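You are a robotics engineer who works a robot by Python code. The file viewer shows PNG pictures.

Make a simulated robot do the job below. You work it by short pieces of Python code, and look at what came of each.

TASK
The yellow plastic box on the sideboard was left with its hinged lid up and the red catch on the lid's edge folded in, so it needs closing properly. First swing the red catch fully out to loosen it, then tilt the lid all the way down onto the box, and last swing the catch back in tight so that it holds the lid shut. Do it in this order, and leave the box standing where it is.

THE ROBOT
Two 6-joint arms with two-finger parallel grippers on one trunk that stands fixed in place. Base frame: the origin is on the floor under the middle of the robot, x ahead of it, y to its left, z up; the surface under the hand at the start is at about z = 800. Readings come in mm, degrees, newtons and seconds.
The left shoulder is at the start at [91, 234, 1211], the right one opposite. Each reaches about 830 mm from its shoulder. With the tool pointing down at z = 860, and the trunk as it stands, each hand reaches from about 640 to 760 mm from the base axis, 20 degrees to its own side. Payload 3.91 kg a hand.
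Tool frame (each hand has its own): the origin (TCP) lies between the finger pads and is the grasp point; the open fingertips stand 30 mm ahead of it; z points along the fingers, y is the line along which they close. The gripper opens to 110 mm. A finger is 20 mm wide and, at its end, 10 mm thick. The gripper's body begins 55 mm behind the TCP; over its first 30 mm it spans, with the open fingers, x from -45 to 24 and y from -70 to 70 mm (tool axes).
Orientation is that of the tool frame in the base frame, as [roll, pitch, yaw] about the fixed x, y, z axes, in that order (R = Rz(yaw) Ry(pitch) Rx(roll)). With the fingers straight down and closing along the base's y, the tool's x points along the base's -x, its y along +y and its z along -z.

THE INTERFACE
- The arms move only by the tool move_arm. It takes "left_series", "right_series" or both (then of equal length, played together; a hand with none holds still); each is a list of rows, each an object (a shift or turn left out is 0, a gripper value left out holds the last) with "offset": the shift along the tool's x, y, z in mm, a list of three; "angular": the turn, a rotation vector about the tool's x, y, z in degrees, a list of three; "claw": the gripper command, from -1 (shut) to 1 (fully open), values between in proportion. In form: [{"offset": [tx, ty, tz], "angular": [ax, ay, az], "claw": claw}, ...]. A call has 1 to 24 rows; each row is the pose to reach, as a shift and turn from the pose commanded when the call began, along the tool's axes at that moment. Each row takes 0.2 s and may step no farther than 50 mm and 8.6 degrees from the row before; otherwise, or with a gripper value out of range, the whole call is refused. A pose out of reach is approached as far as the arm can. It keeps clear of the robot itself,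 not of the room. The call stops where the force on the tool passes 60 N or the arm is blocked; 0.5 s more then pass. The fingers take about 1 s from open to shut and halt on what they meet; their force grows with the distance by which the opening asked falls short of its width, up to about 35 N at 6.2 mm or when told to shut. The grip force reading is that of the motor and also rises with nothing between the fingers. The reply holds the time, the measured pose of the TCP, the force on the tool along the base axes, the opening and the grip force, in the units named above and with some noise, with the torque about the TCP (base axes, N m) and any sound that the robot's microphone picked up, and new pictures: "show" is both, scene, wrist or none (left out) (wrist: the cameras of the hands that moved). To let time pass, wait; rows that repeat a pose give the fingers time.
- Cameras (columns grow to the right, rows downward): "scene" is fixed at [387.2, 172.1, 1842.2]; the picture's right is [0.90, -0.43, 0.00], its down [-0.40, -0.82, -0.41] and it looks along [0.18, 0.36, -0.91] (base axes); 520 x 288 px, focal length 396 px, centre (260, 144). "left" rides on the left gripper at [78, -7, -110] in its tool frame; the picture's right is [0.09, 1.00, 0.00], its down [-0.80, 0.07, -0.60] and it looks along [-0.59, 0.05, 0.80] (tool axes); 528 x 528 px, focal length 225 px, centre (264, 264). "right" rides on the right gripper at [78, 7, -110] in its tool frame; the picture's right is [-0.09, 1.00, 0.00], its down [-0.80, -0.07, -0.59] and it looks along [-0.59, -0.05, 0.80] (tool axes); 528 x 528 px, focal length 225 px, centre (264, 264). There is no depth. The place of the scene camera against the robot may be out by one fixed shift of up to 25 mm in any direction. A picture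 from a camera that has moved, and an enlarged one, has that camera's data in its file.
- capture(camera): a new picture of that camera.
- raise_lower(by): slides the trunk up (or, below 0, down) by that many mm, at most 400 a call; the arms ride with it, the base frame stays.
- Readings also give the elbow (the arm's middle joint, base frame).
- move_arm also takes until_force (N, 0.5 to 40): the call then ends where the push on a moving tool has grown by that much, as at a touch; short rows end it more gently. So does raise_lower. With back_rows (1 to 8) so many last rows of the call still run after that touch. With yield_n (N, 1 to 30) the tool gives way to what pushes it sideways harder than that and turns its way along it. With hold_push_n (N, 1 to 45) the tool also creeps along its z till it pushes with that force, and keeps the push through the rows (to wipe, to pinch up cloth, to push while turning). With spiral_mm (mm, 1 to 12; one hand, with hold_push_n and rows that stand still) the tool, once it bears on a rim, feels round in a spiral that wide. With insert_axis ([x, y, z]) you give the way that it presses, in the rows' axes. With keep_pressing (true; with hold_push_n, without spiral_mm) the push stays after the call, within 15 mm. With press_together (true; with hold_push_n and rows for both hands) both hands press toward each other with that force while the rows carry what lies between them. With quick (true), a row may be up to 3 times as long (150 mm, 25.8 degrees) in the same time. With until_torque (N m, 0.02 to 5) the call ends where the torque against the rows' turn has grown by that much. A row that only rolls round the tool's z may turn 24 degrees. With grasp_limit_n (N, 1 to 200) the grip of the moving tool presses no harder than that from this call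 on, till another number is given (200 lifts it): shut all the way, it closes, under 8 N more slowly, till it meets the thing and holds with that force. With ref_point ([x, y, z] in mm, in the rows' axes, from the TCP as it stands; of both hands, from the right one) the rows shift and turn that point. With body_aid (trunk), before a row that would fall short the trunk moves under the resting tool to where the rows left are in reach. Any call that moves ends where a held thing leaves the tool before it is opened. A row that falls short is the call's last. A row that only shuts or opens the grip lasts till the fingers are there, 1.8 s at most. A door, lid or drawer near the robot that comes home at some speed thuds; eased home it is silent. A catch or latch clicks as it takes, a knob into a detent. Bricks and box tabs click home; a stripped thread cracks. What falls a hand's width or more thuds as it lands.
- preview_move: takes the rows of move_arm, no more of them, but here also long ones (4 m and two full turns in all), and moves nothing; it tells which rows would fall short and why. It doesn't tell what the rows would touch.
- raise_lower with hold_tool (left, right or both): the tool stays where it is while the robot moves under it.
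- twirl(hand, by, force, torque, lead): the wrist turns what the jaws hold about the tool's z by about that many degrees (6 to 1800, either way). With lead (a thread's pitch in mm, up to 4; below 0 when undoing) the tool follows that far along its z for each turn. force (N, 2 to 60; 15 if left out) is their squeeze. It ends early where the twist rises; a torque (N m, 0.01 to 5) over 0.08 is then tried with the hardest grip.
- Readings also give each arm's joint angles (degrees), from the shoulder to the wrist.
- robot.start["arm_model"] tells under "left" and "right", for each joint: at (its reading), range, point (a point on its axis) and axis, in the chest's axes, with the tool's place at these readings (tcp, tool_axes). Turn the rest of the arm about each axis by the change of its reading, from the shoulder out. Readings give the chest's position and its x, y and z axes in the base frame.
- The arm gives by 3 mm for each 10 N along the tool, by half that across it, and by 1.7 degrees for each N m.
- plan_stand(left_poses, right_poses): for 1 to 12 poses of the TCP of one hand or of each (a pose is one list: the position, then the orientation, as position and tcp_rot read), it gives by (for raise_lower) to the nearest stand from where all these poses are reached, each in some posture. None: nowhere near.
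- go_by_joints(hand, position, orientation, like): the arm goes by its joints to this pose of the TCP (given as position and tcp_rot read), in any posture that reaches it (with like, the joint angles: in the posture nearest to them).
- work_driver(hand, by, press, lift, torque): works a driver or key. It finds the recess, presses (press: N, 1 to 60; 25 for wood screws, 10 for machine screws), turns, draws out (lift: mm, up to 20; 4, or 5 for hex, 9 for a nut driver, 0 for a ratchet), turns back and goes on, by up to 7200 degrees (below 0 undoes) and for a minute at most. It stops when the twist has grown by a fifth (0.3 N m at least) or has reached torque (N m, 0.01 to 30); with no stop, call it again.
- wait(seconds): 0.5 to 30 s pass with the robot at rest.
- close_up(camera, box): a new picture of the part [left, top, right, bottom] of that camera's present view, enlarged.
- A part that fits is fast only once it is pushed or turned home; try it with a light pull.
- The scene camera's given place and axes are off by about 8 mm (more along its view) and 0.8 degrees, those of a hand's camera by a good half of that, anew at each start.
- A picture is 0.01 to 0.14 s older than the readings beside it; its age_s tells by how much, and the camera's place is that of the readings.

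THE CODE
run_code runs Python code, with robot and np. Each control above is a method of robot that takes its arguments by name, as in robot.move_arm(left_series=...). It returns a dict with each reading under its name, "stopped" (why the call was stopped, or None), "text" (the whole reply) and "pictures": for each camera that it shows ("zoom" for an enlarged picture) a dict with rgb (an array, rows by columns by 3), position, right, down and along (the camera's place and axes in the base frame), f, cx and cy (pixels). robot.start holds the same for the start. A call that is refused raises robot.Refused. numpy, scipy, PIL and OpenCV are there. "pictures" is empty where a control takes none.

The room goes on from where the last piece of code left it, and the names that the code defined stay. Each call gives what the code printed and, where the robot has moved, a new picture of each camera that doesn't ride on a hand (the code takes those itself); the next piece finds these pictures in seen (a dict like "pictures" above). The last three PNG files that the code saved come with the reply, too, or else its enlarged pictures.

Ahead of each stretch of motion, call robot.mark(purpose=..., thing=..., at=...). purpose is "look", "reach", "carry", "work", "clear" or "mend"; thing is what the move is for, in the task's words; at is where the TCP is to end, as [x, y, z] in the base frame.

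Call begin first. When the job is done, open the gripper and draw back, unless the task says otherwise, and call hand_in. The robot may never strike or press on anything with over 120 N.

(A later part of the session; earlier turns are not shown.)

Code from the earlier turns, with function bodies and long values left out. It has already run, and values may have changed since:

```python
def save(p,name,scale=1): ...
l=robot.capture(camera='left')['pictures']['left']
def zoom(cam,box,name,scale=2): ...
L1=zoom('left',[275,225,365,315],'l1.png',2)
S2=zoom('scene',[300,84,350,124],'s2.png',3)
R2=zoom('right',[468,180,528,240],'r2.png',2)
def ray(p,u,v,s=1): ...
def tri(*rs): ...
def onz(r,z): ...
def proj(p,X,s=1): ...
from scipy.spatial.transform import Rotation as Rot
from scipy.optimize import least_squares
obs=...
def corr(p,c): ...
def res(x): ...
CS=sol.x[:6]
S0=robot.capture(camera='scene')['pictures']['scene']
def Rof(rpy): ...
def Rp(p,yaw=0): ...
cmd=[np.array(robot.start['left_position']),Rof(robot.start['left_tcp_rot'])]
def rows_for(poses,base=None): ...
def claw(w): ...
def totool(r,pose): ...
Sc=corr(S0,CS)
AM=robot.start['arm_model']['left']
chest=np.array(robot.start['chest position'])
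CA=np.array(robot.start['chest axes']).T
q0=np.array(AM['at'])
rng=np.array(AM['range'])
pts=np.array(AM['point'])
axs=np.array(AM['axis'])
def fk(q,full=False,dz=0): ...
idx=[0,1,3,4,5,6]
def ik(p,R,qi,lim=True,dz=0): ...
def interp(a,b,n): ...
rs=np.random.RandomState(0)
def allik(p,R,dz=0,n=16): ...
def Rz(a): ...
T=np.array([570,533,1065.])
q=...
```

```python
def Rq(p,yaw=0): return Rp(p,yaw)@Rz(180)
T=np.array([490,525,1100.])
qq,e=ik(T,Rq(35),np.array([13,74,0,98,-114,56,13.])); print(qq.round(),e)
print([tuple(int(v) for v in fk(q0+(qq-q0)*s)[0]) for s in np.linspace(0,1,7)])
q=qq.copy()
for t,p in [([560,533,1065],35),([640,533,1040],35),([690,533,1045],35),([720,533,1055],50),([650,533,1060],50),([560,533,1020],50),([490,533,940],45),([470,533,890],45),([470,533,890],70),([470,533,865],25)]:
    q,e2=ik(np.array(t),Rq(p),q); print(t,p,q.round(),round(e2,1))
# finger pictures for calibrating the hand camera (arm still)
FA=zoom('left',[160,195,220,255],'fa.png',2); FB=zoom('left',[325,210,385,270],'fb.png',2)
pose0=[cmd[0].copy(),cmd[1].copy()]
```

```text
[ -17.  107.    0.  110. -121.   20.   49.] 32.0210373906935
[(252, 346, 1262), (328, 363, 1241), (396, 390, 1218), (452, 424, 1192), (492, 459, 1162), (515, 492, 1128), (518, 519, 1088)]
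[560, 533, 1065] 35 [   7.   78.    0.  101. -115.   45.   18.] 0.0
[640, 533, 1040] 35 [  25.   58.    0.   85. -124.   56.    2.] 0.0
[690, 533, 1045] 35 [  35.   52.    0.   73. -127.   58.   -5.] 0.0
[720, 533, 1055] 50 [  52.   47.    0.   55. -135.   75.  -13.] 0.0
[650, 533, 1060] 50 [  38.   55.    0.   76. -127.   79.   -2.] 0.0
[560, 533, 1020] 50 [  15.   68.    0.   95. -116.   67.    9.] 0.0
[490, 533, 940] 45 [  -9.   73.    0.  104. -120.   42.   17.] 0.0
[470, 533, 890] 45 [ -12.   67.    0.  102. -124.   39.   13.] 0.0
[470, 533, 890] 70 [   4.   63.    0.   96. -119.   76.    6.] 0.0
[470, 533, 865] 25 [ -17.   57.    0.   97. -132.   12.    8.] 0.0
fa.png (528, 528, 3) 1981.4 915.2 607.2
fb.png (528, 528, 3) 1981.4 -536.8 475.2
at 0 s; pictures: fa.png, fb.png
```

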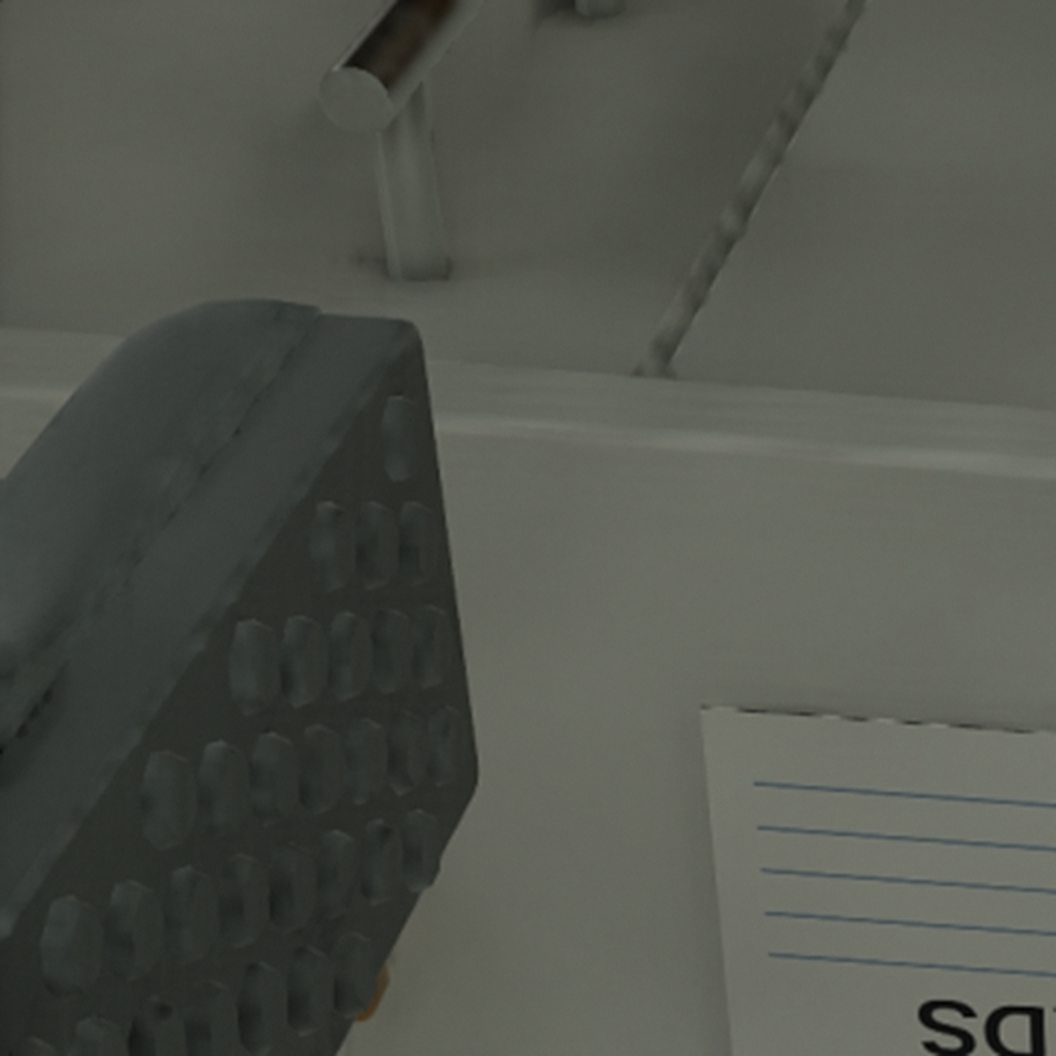

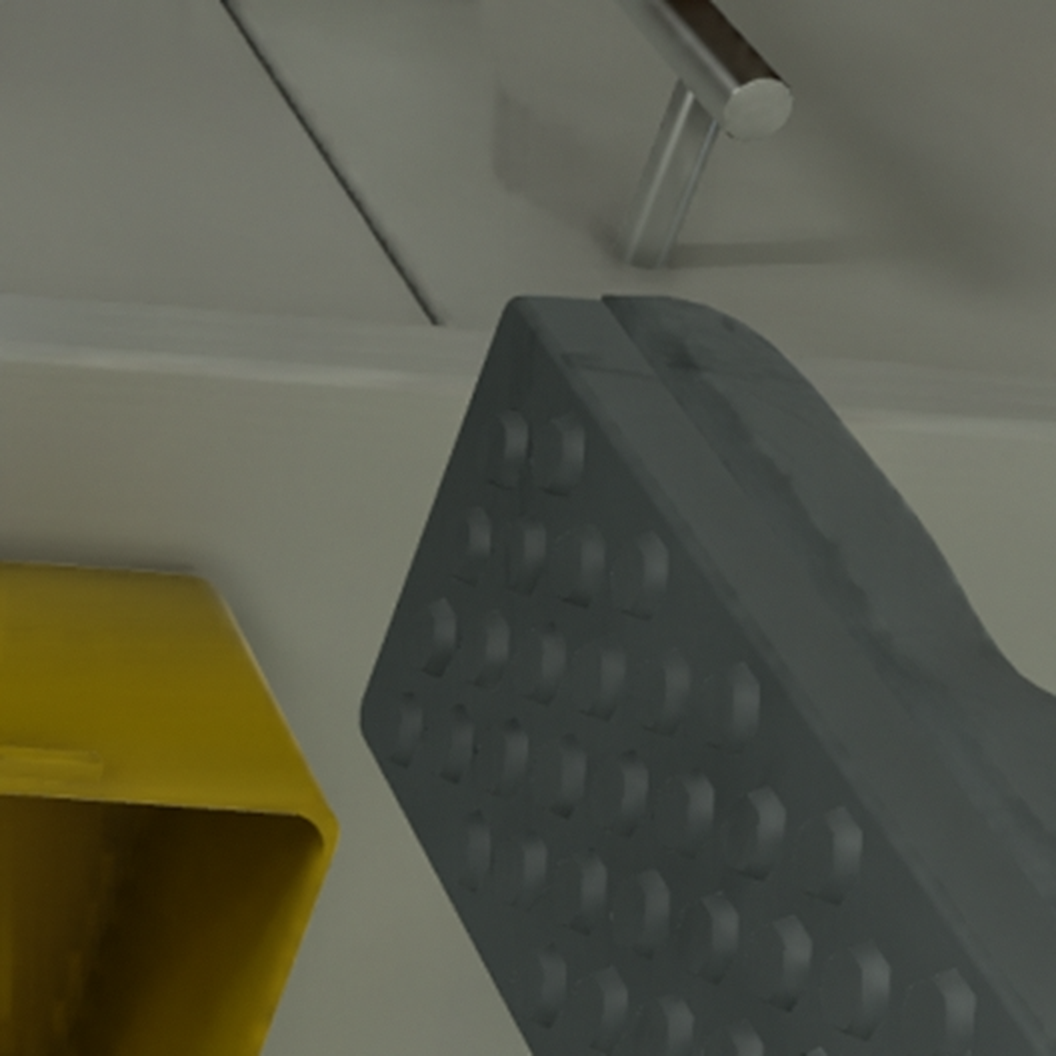

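```python
T=np.array([555,533,1070.]); R=Rq(35)
qq,e=ik(T,R,np.array([7,78,0,101,-115,45,18.])); print(qq.round(),e)
robot.mark(purpose='reach',thing='red catch',at=[665,533,1030])
o=robot.go_by_joints(hand='left',position=list(T),orientation=[float(v) for v in Rot.from_matrix(R).as_euler('xyz',degrees=True)],like=[float(v) for v in qq])
print(o['text']); cmd=[T,R]
c=robot.capture(camera='left'); A0=c['pictures']['left']; save(A0,'a0.png',2); print(c['text'])
pose1=[np.array(o['left_position']),Rof(o['left_tcp_rot'])]
```

```text
[   5.   80.    0.  102. -114.   44.   19.] 2.1592461052182248e-12
t: 4.3
left_position: [554.3, 532.5, 1070.3]
left_tcp_rot: [180.0, -55.0, -0.2]
left_wrist_force: [0.2, 0.1, 0.9]
left_moment: [0.0, 0.01, 0.01]
left_grip_width: 110.1
left_grasp_force: 0.0
left_joint angles: [3.6, 81.4, 0.0, 103.3, -114.6, 42.2, 20.6]
left_elbow: [109.8, 579.4, 1156.0]
right_position: [592.6, 107.0, 1282.2]
right_tcp_rot: [-179.9, 0.0, -180.0]
right_wrist_force: [0.0, 0.9, 0.4]
right_moment: [0.05, 0.0, -0.01]
right_grip_width: 110.3
right_grasp_force: 0.1
right_joint angles: [119.1, -9.8, 0.0, 7.1, 27.6, -115.4, 35.8]
right_elbow: [365.9, -47.1, 1363.4]
trunk travel left (down, up): [-703.0, 237.0]
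chest position: [4.8, 4.3, 1208.1]
chest axes: [[1.0, 0.0, -0.0039], [0.0, 1.0, -0.0031], [0.0039, 0.0031, 1.0]]
taken
at 4 s; pictures: scene, a0.png
```

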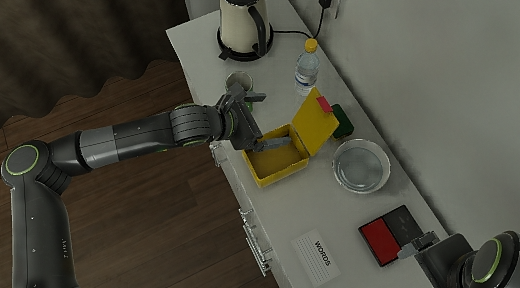

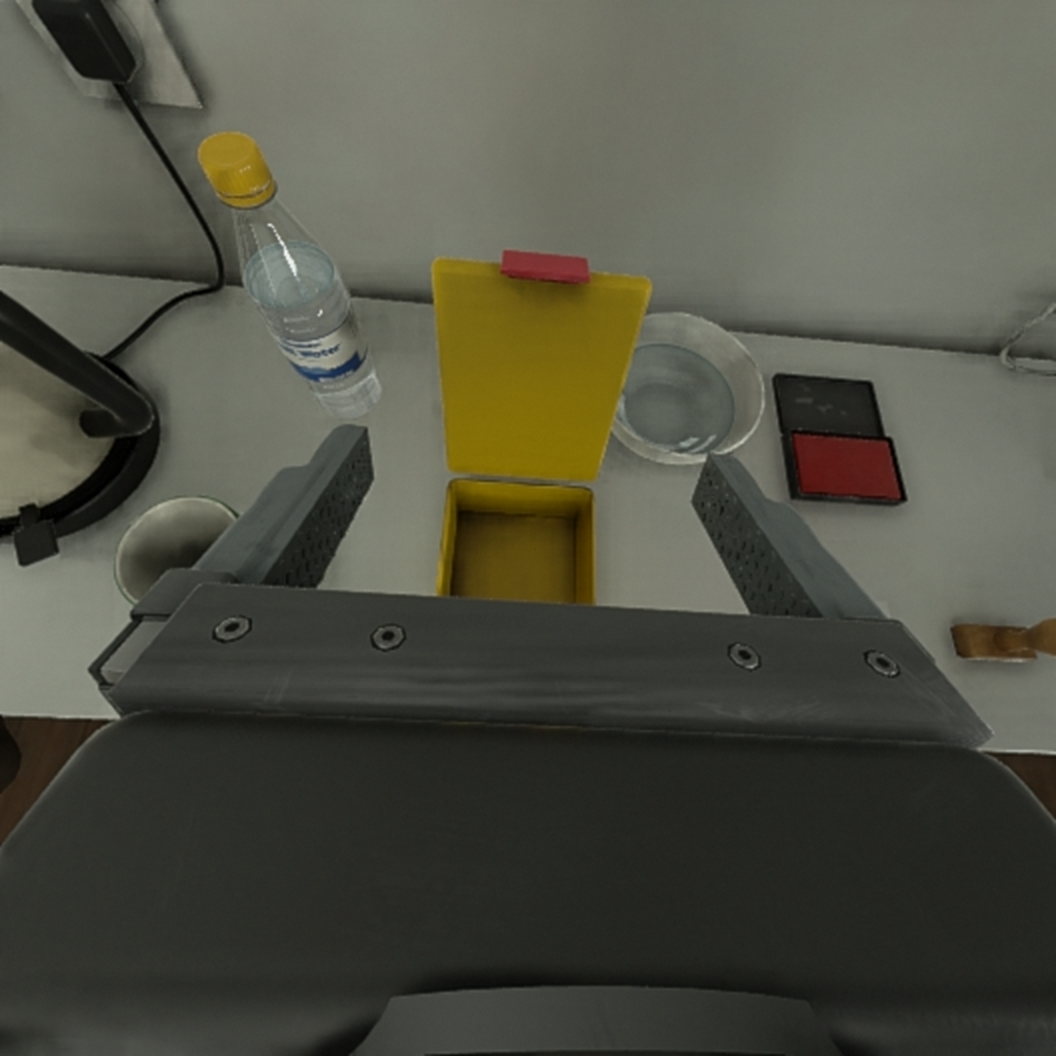

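```python
A1=zoom('left',[200,115,345,260],'a1.png',2)
A2=zoom('left',[243,105,303,165],'a2.png',2)
S3=zoom('scene',[235,85,335,165],'s3.png',3)
print({k:v for k,v in A1.items() if k!='rgb'})
```

```text
a1.png (528, 528, 3) 819.9 233.0 542.6
a2.png (528, 528, 3) 1981.4 184.8 1399.2
s3.png (288, 520, 3) 1424.3 170.0 212.4
{'position': array([ 508.2,  539.5, 1195.7]), 'right': array([ 0.0451, -0.9963,  0.0735]), 'down': array([-0.9471, -0.066 , -0.314 ]), 'along': array([ 0.3176, -0.0554, -0.9465]), 'f': 819.9, 'cx': 233.0, 'cy': 542.6, 'age_s': 0.036}
at 4 s; pictures: a1.png, a2.png, s3.png
```

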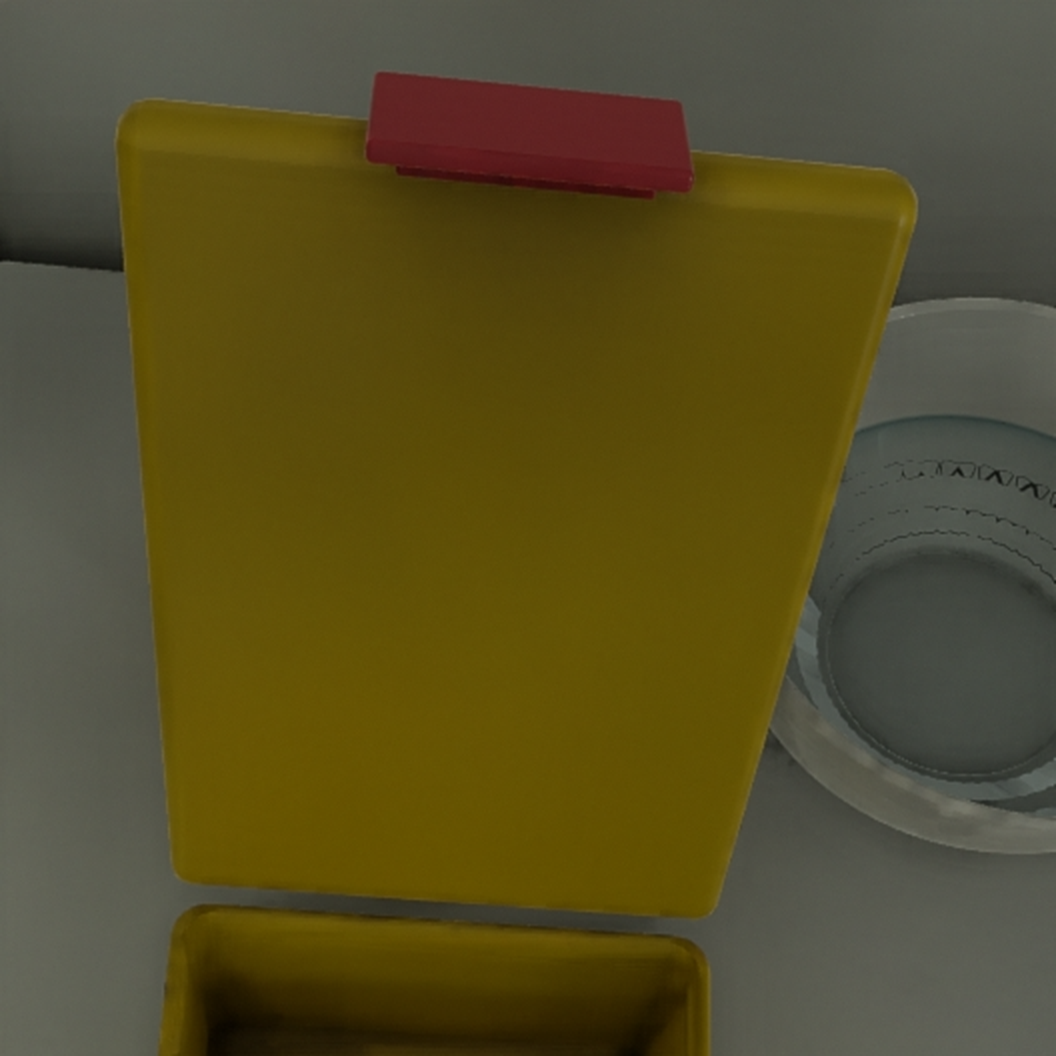

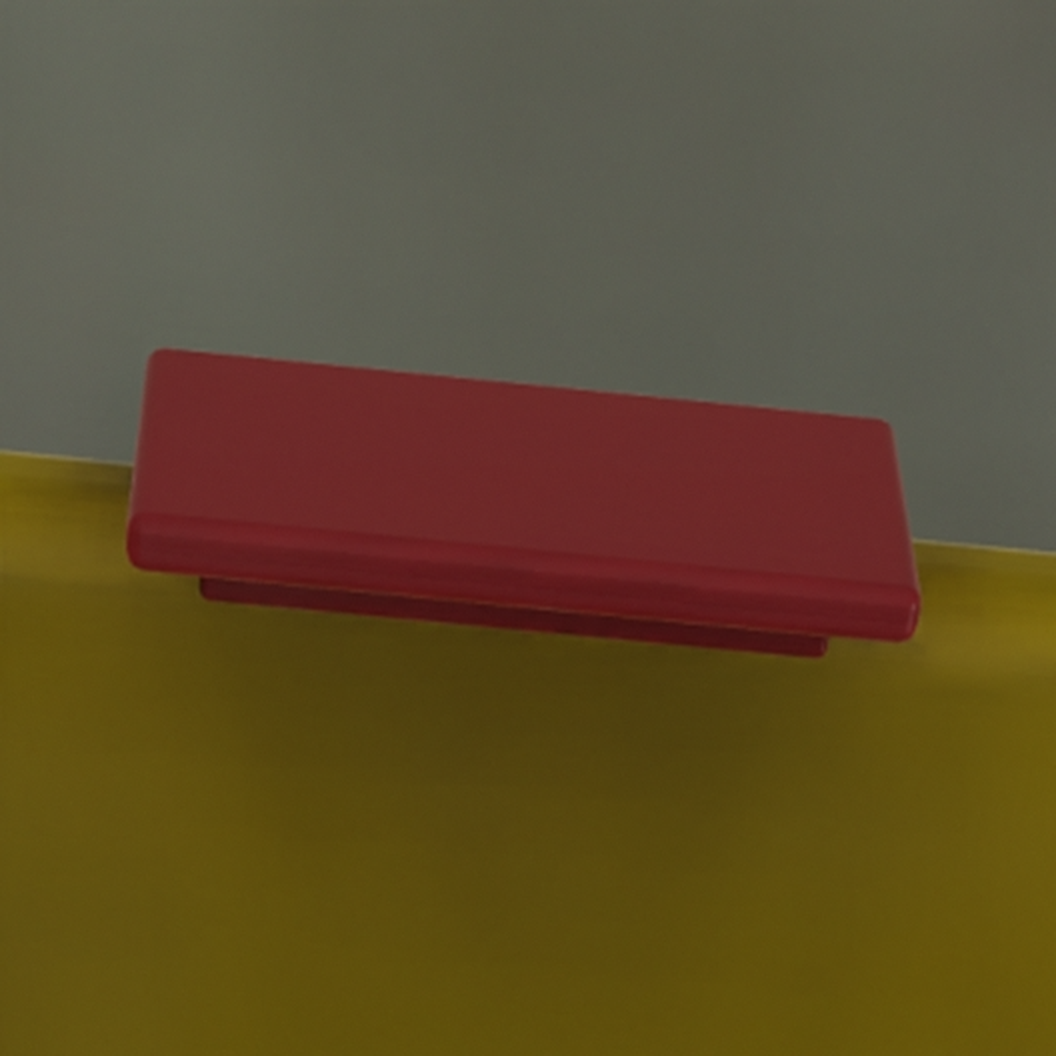

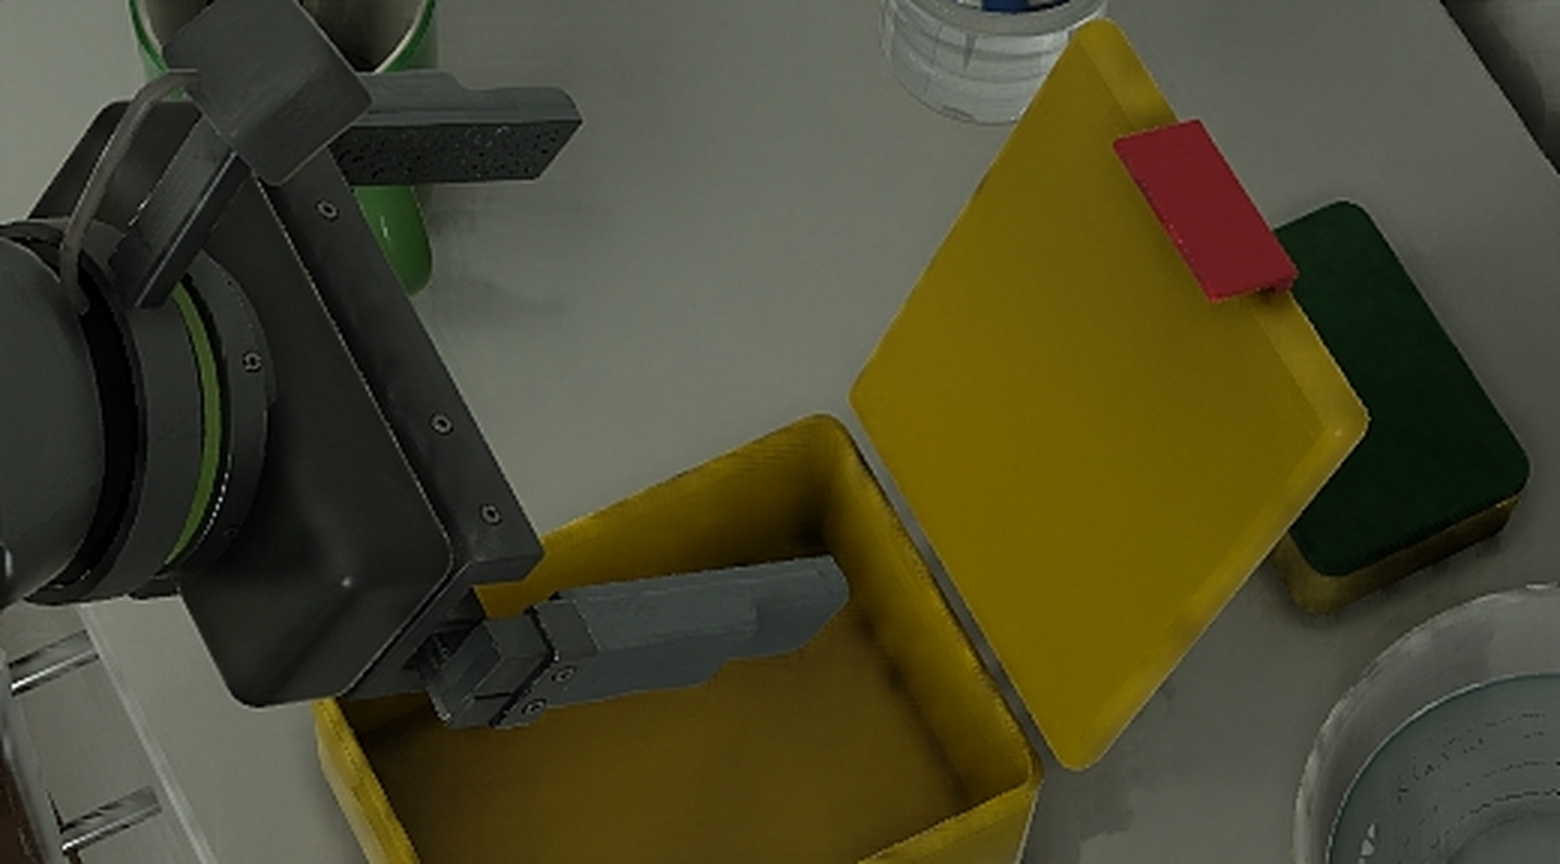

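```python
def corr2(p,c):
    B=np.array([p['right'],p['down'],p['along']]).T
    B2=B@Rot.from_rotvec(np.radians(c[3:])).as_matrix()
    q=dict(p); q['position']=p['position']+B@c[:3]
    q['right'],q['down'],q['along']=B2.T
    return q
obs['cfr']=[('S',S2,783,618,3),('R',R2,708,461,2),('L',A2,922,592,2)]
obs['cfl']=[('S',S2,586,300,3),('L',A2,127,520,2)]
obs['crr']=[('S',S2,953,571,3),('R',R2,522,644,2),('L',A2,891,421,2)]
obs['crl']=[('S',S2,752,258,3),('R',R2,976,610,2),('L',A2,151,347,2)]
obs['llr']=obs['llr'][:3]+[('L',A1,716,920,2)]
obs['lll']=obs['lll'][:3]+[('L',A1,174,880,2)]
obs['rbr']=obs['rbr'][:3]+[('L',A1,710,938,2)]
obs['rbl']=obs['rbl'][:3]+[('L',A1,176,903,2)]
obs['ltr']=[('S',S3,1344,432,3),('R',R2,140,545,2),('L',A1,919,210,2)]
obs['ltl']=[('S',S3,1078,24,3),('L',A1,115,138,2)]
keys=list(obs)
X0=np.array([tri(*[ray(*o[1:]) for o in obs[k]])[0] for k in keys])
def toolobs(g):
    xs,zs,a,b=g
    return [('L',FA,418,320,2,pose0,[10,-55,30]),('L',FA,480,782,2,pose0,[-10,-55,30]),('L',FB,511,295,2,pose0,[10,55,30]),('L',FB,358,722,2,pose0,[-10,55,30]),
    ('S',S3,583,120,3,pose1,[10,-55,30]),('S',S3,542,179,3,pose1,[-10,-55,30]),('S',S3,834,556,3,pose1,[10,55,30]),
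    ('L',A0,232,628,2,pose1,[xs,-a,zs]),('L',A0,388,637,2,pose1,[xs,-b,zs]),('L',A0,745,656,2,pose1,[xs,b,zs]),('L',A0,882,663,2,pose1,[xs,a,zs]),
    ('S',S3,328,209,3,pose1,[xs,-b,zs]),('S',S3,442,424,3,pose1,[xs,b,zs]),('S',S3,490,514,3,pose1,[xs,a,zs])]
def err(p,c,P,u,v,s): return (proj(corr2(p,c),P,s)-[u,v])/s/p['f']*np.linalg.norm(P-p['position'])
def res(x,verb=False):
    C={'S':x[:6],'L':x[6:12],'R':x[12:18]}; g=x[18:22]; X=x[22:].reshape(-1,3); r=[]
    for k,P in zip(keys,X):
        for c,p,u,v,s in obs[k]:
            e=err(p,C[c],P,u,v,s); r+=list(e/(0.5 if k[0] in 'ck' else 1.0))
            if verb: print(k,c,e.round(1),end='; ')
    for c,p,u,v,s,ps,t in toolobs(g):
        e=err(p,C[c],ps[0]+ps[1]@np.array(t),u,v,s); r+=list(e/0.5)
        if verb: print('\n tool',c,np.round(t),e.round(1),end='')
    r+=list(C['S'][:3]/18)+list(C['S'][3:]/0.8)
    for c in 'LR': r+=list(C[c][:3]/[4.5,4.5,7])+list(C[c][3:]/0.45)
    return np.array(r)
sol=least_squares(res,np.r_[np.zeros(18),[24,-60,50,28],X0.ravel()],loss='soft_l1')
res(sol.x,True);print()
print(sol.x[:18].reshape(3,6).round(2),sol.x[18:22].round(1),sol.cost)
P=dict(zip(keys,sol.x[22:].reshape(-1,3)))
for k in keys: print(k,P[k].round(1))
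CC={'S':sol.x[:6],'L':sol.x[6:12],'R':sol.x[12:18]}
```

```text
rfr S [0.2 1. ]; rfr L [-0.5 -1.7]; rfr R [1.2 0.8]; rbr S [0.7 0.5]; rbr L [0.4 0. ]; rbr R [ 0.1 -0.1]; rbr L [-0.1  0. ]; rbl S [ 0.  -0.6]; rbl L [-1.3 -0.3]; rbl R [ 0.1 -0.5]; rbl L [-0.3 -0.6]; rfl S [0.  0.1]; rfl L [0.1 0. ]; bfr S [-0.1  0.5]; bfr L [-0.5 -0.7]; bfr R [0.7 0.6]; bbr S [-0.7 -0.3]; bbr L [0.4 1.5]; bbr R [-1.1 -0.4]; llr S [0.8 0.1]; llr L [ 0.3 -0.4]; llr R [0.3 0. ]; llr L [0.2 0.1]; lll S [-0.1 -0.8]; lll L [-0.  -0.1]; lll R [-0.1 -0.1]; lll L [0.4 0. ]; ltr S [-0.9  1.3]; ltr R [0.1 1.3]; ltr L [-0.2  0. ]; cfr S [ 0.2 -0. ]; cfr R [0.1 0.1]; cfr L [0.  0.2]; crr S [-0.2 -0.1]; crr R [-0.2 -0.3]; crr L [-0.  -0.4]; crl S [0.  0.2]; crl R [0.1 0.1]; crl L [-0.   0.1]; kr L [0.1 0.1]; kr R [-0.1 -0.1]; kl L [0.3 0.4]; kl R [-0.2 -0.2]; cfl S [ 0.  -0.1]; cfl L [0.1 0. ]; ltl S [0.  0.1]; ltl L [-0.1 -0. ]; 
 tool L [ 10 -55  30] [-0.3 -0.3]
 tool L [-10 -55  30] [-0.3  0.2]
 tool L [10 55 30] [-2.2 -0.3]
 tool L [-10  55  30] [-2.5  0.2]
 tool S [ 10 -55  30] [ 1.4 -0.1]
 tool S [-10 -55  30] [-0.3  0.1]
 tool S [10 55 30] [-0.6 -1.3]
 tool L [ 22. -46. -64.] [ 0.5 -0.1]
 tool L [ 22. -25. -64.] [ 0.3 -0.1]
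 tool L [ 22.  25. -64.] [0.3 0.1]
 tool L [ 22.  46. -64.] [0.3 0.2]
 tool S [ 22. -25. -64.] [ 0.1 -0. ]
 tool S [ 22.  25. -64.] [0. 0.]
 tool S [ 22.  46. -64.] [0.  0.2]
[[-1.162e+01 -1.620e+00  5.350e+00 -3.600e-01 -5.100e-01  2.500e-01]
 [-4.330e+00 -2.900e-01  5.340e+00 -1.700e-01  5.000e-02 -5.000e-02]
 [ 1.000e-02  2.100e+00  1.950e+00  5.000e-02 -2.000e-01 -8.500e-01]] [ 22.4 -64.3  46.1  25.4] 27.353402404172474
rfr [506.5 472.9 865.8]
rbr [654.5 473.  867.5]
rbl [655.3 588.5 865.3]
rfl [506.7 587.2 865.2]
bfr [505.5 471.8 798.8]
bbr [655.  474.2 795.6]
llr [659.  471.3 867.3]
lll [659.2 588.5 867.3]
ltr [ 709.2  472.9 1008.5]
cfr [ 696.2  508.8 1022.7]
crr [ 718.4  509.1 1014.8]
crl [ 718.4  552.8 1014.3]
kr [502.1 512.9 862.4]
kl [501.8 549.1 862.5]
cfl [ 696.3  552.8 1022.3]
ltl [ 709.   589.2 1007.5]
at 4 s; pictures: none, as the robot has not moved
```

```python
def toolobs(g):
    xs,zs,a,b,yf,hw=g
    return [('L',FA,418,320,2,pose0,[hw,-yf,30]),('L',FA,480,782,2,pose0,[-hw,-yf,30]),('L',FB,511,295,2,pose0,[hw,yf,30]),('L',FB,358,722,2,pose0,[-hw,yf,30]),
    ('S',S3,583,120,3,pose1,[hw,-yf,30]),('S',S3,542,179,3,pose1,[-hw,-yf,30]),('S',S3,834,556,3,pose1,[hw,yf,30]),
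    ('L',A0,232,628,2,pose1,[xs,-a,zs]),('L',A0,388,637,2,pose1,[xs,-b,zs]),('L',A0,745,656,2,pose1,[xs,b,zs]),('L',A0,882,663,2,pose1,[xs,a,zs]),
    ('S',S3,328,209,3,pose1,[xs,-b,zs]),('S',S3,442,424,3,pose1,[xs,b,zs]),('S',S3,490,514,3,pose1,[xs,a,zs])]
def res(x,verb=False):
    C={'S':x[:6],'L':x[6:12],'R':x[12:18]}; g=x[18:24]; X=x[24:].reshape(-1,3); r=[]
    for k,P in zip(keys,X):
        for c,p,u,v,s in obs[k]:
            e=err(p,C[c],P,u,v,s); r+=list(e/(0.5 if k[0] in 'ck' else 1.0))
    for c,p,u,v,s,ps,t in toolobs(g):
        e=err(p,C[c],ps[0]+ps[1]@np.array(t),u,v,s); r+=list(e/0.4)
        if verb: print(c,e.round(1),end=' ')
    r+=list(C['S'][:3]/18)+list(C['S'][3:]/0.8)
    for c in 'LR': r+=list(C[c][:3]/[4.5,4.5,7])+list(C[c][3:]/0.45)
    return np.array(r)
sol=least_squares(res,np.r_[np.zeros(18),[24,-60,50,28,55,10],X0.ravel()],loss='soft_l1')
res(sol.x,True);print()
np.set_printoptions(suppress=True)
print(sol.x[:18].reshape(3,6).round(2),sol.x[18:24].round(1),sol.cost)
P=dict(zip(keys,sol.x[24:].reshape(-1,3)))
for k in keys: print(k,P[k].round(1))
CC={'S':sol.x[:6],'L':sol.x[6:12],'R':sol.x[12:18]}
def cr(c,p,u,v,s): return ray(corr2(p,CC[c]),u,v,s)
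def ony(r,y):
    o,d=r; return (o+d*(y-o[1])/d[1]).round(1)
print('nib',tri(cr('L',A2,826,657,2),cr('R',R2,663,467,2)))
nb=tri(cr('L',A2,826,657,2),cr('R',R2,663,467,2))[0]
print('nib2',ony(cr('R',R2,640,492,2),nb[1]))
print('barrel',tri(cr('S',S2,918,592,3),cr('R',R2,508,597,2)),ony(cr('R',R2,508,597,2),P['crr'][1]))
print('plate inner corners',ony(cr('R',R2,692,451,2),P['cfr'][1]),ony(cr('R',R2,506,630,2),P['crr'][1]))
```

```text
L [-0.7  0. ] L [-0.7 -0.1] L [-1.5  0.1] L [-1.5  0. ] S [ 1.  -0.1] S [-0.4 -0.3] S [-0.1 -0.2] L [ 0.7 -0.1] L [ 0.4 -0.1] L [0.3 0. ] L [0.3 0.2] S [-0.  0.] S [0.  0.1] S [0.  0.2] 
[[-13.78   3.25 -10.5   -0.08  -0.42   0.27]
 [ -4.38   0.51   1.76  -0.04  -0.03  -0.05]
 [ -3.99   4.99  -2.87   0.12  -0.37  -0.74]] [ 22.8 -66.7  47.   25.9  56.9   9.9] 26.37288819946843
rfr [505.7 472.5 864.7]
rbr [655.8 472.7 865.7]
rbl [657.1 590.1 862.9]
rfl [505.5 587.4 865.7]
bfr [504.8 471.3 797.3]
bbr [656.4 474.  792.7]
llr [660.4 471.  865.5]
lll [660.9 589.9 865. ]
ltr [ 711.2  472.2 1008.9]
cfr [ 698.2  508.6 1023.1]
crr [ 720.8  509.  1015.1]
crl [ 721.1  553.5 1014.2]
kr [501.6 512.9 861.7]
kl [501.4 549.4 861.8]
cfl [ 698.5  553.5 1022.5]
ltl [ 711.6  590.7 1007.5]
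nib (array([ 702.1,  512.8, 1015. ]), [0.3, 0.3])
nib2 [ 705.2  512.8 1014.5]
barrel (array([ 718.2,  510.2, 1010.2]), [0.0, 0.0]) [ 717.5  509.  1011.4]
plate inner corners [ 698.   508.6 1021.1] [ 720.4  509.  1013. ]
at 4 s; pictures: none, as the robot has not moved
```

```python
def mv(poses,show='none',**kw):
    global cmd,last
    o=robot.move_arm(left_series=rows_for(poses),**({'show':show} if show!='none' else {}),**kw); last=o
    if o['stopped']: cmd=[np.array(o['left_position']),Rof(o['left_tcp_rot'])]
    else: cmd=[np.array(poses[-1][0],float),poses[-1][1]]
    print('\n'.join(x for x in o['text'].split('\n') if not x.startswith(('right','chest','trunk','left_elbow'))))
    print('stopped',o['stopped'],'aim',np.round(poses[-1][0],1))
    return o
def meas(o=None):
    o=o or last; return [np.array(o['left_position']),Rof(o['left_tcp_rot'])]
def atE(x,z,p,y=531,t=(10,0,30)):
    R=Rq(p); return (np.array([x,y,z])-R@np.array(t,float),R)
def ease(a,b,n,cl=None):
    rv=Rot.from_matrix(b[1]@a[1].T).as_rotvec(); out=[]
    for k in range(1,n+1):
        s=k/n; s=0.5*s+0.5*(3*s*s-2*s**3)
        out.append((a[0]+(np.array(b[0])-a[0])*s,Rot.from_rotvec(rv*s).as_matrix()@a[1],cl))
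    return out
g=atE(690,1006,35)
robot.mark(purpose='reach',thing='red catch',at=[float(v) for v in g[0]])
o=mv(ease(cmd,g,7,-1))
pose2=meas()
B1=zoom('left',[215,165,325,275],'b1.png',2)
S4=zoom('scene',[295,84,345,124],'s4.png',3)
R4=zoom('right',[458,165,528,235],'r4.png',2)
```

```text
t: 6.1
left_position: [659.2, 530.9, 1015.7]
left_tcp_rot: [-180.0, -54.8, -0.1]
left_wrist_force: [-0.6, -0.9, -0.3]
left_moment: [-0.01, 0.0, 0.01]
left_grip_width: 0.2
left_grasp_force: 26.5
left_joint angles: [25.8, 54.3, 0.0, 81.7, -126.4, 55.0, -0.9]
left joints allow a turn about the tool's z of: [170.0, -170.0]
stopped None aim [ 659.7  531.  1015. ]
b1.png (528, 528, 3) 1080.8 235.2 475.2
s4.png (288, 520, 3) 2848.6 -172.0 432.0
r4.png (528, 528, 3) 1698.3 -1463.3 746.7
at 6 s; pictures: scene, b1.png, s4.png, r4.png
```

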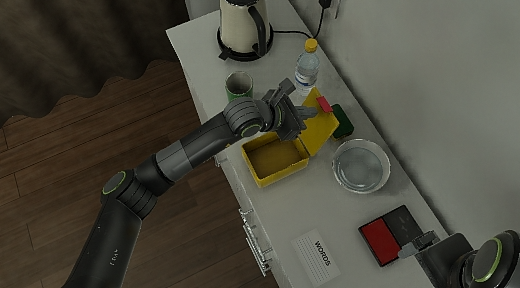

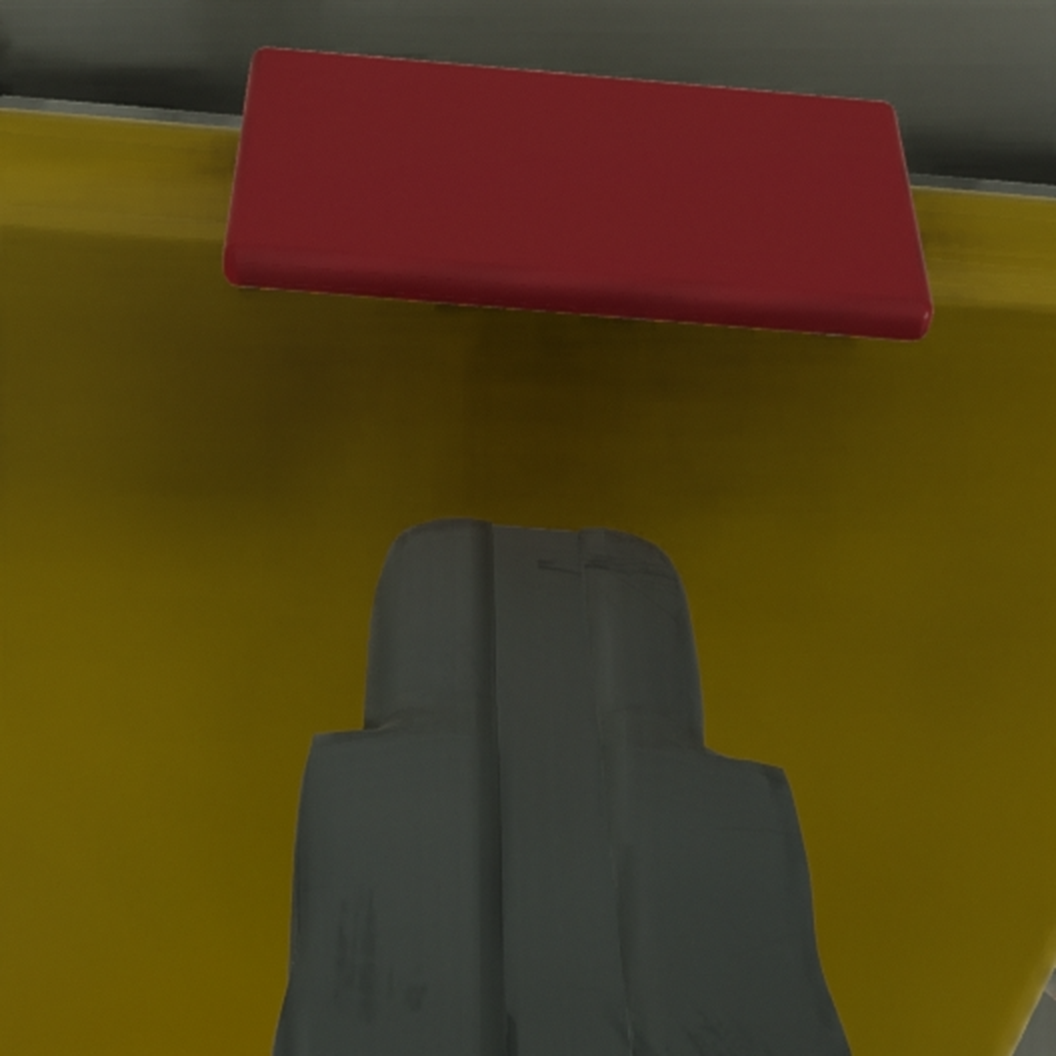

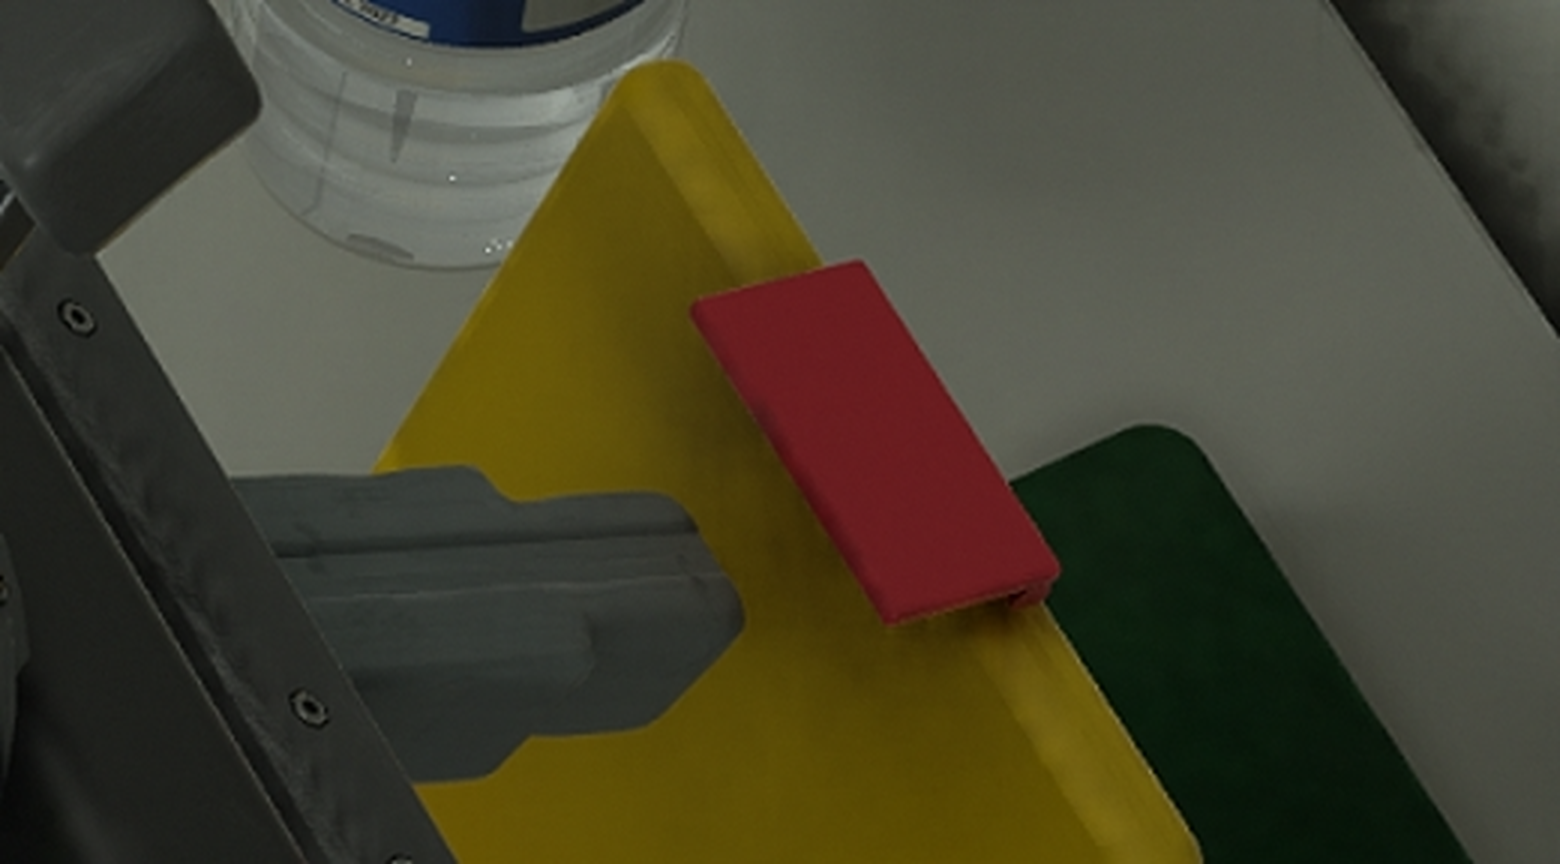

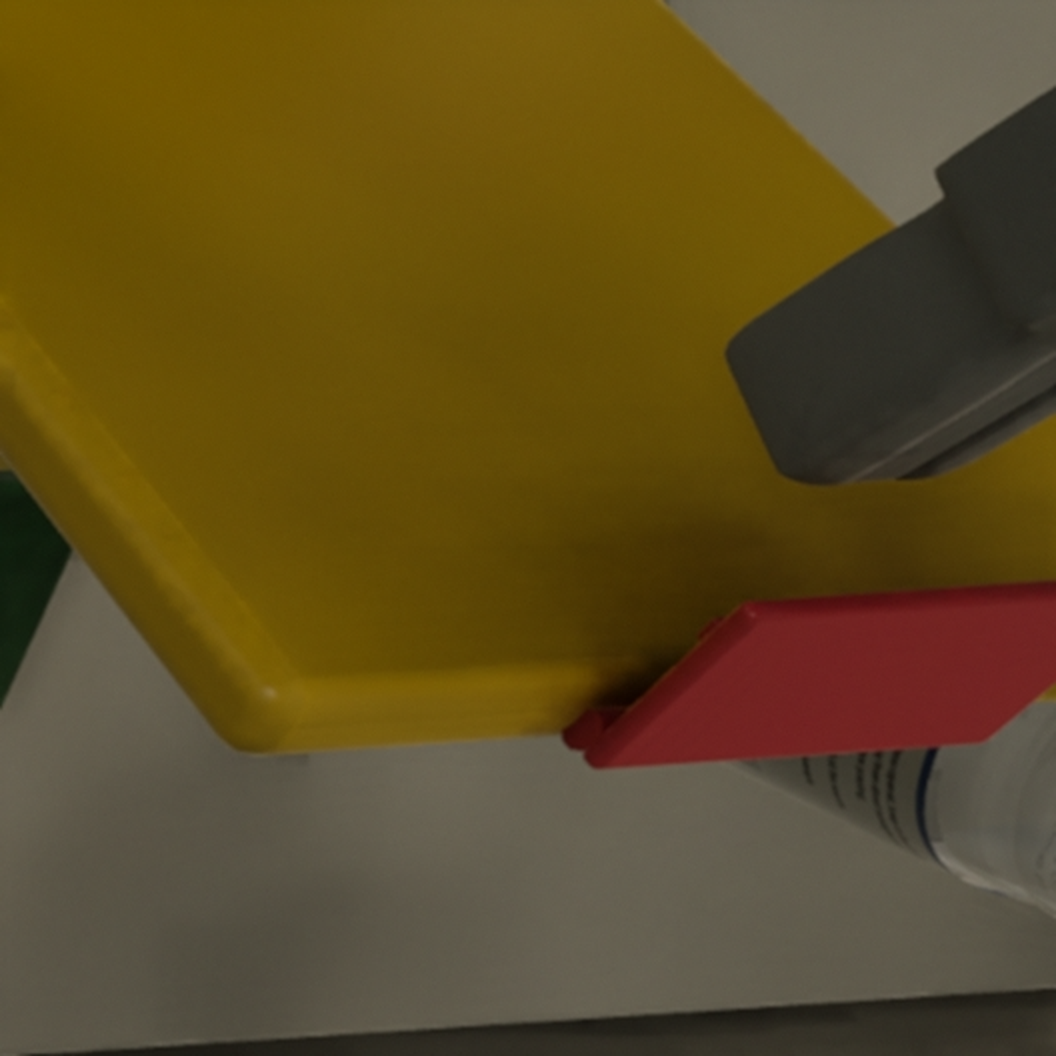

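```python
Et=pose2[0]+pose2[1]@[10,0,30]; print('E true',Et.round(1))
E3=tri(cr('L',B1,537,527,2),cr('S',S4,710,550,3),cr('R',R4,873,481,2)); print('E',E3)
for n,rr in {'cfr':[cr('L',B1,934,304,2),cr('S',S4,891,618,3),cr('R',R4,755,610,2)],'crr':[cr('L',B1,893,101,2),cr('S',S4,1061,571,3),cr('R',R4,596,770,2)],'crl':[cr('L',B1,255,46,2),cr('S',S4,860,258,3),cr('R',R4,984,742,2)]}.items():
    t=tri(*rr); print(n,t,(t[0]-E3[0]+Et).round(1))
print('hand stereo crr',tri(cr('L',B1,893,101,2),cr('L',A2,891,421,2)),'crl',tri(cr('L',B1,255,46,2),cr('L',A2,151,347,2)))
print('E proj',proj(corr2(B1,CC['L']),Et,2),proj(corr2(S4,CC['S']),Et,3),proj(corr2(R4,CC['R']),Et,2))
```

```text
E true [ 689.5  530.8 1006.6]
E (array([ 689.9,  532. , 1005.9]), [0.3, 0.9, 0.6])
cfr (array([ 697.1,  508.5, 1023.7]), [0.5, 0.6, 1.1]) [ 696.7  507.3 1024.4]
crr (array([ 719.8,  508.8, 1015.8]), [0.1, 0.9, 0.9]) [ 719.4  507.6 1016.5]
crl (array([ 720.4,  553.8, 1014.4]), [0.4, 0.7, 1.0]) [ 720.   552.6 1015.1]
hand stereo crr (array([ 720.5,  508.8, 1015.1]), [0.1, 0.1]) crl (array([ 719.9,  553.7, 1015.5]), [0.2, 0.2])
E proj [553.97797585 524.13664031] [705.01406802 560.42293942] [867.67306837 485.99905874]
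at 6 s; pictures: none, as the robot has not moved
```

```python
H=np.array([716,1011.8]); Y=530.5
def arcE(a,r,p,H=H): return atE(H[0]+r*np.cos(np.radians(a)),H[1]+r*np.sin(np.radians(a)),p,Y)
ps=[atE(697,1006,35,Y),arcE(195,13.5,35),arcE(178,13,35),arcE(163,13,36),arcE(150,13,37),arcE(138,13,38)]
robot.mark(purpose='work',thing='red catch',at=[float(v) for v in arcE(70,13,58)[0]])
o=mv(ps,until_force=6)
def look3(sb=[295,84,345,124],lb=[215,165,325,275],rb=[458,165,528,235]):
    global Bz,Sz,Rz_
    Bz=zoom('left',lb,'b1.png',2); Sz=zoom('scene',sb,'s4.png',3); Rz_=zoom('right',rb,'r4.png',2)
look3()
```

```text
t: 7.7
left_position: [676.7, 530.9, 1031.9]
left_tcp_rot: [-179.8, -52.2, -0.4]
left_wrist_force: [-0.4, 0.1, 0.0]
left_moment: [0.01, 0.0, -0.02]
left_grip_width: 0.2
left_grasp_force: 26.7
left_joint angles: [31.7, 52.9, 0.0, 77.5, -127.6, 60.6, -2.9]
left joints allow a turn about the tool's z of: [160.0, -170.0]
stopped None aim [ 676.5  530.5 1031.1]
b1.png (528, 528, 3) 1080.8 235.2 475.2
s4.png (288, 520, 3) 2848.6 -172.0 432.0
r4.png (528, 528, 3) 1698.3 -1463.3 746.7
at 8 s; pictures: scene, b1.png, s4.png, r4.png
```

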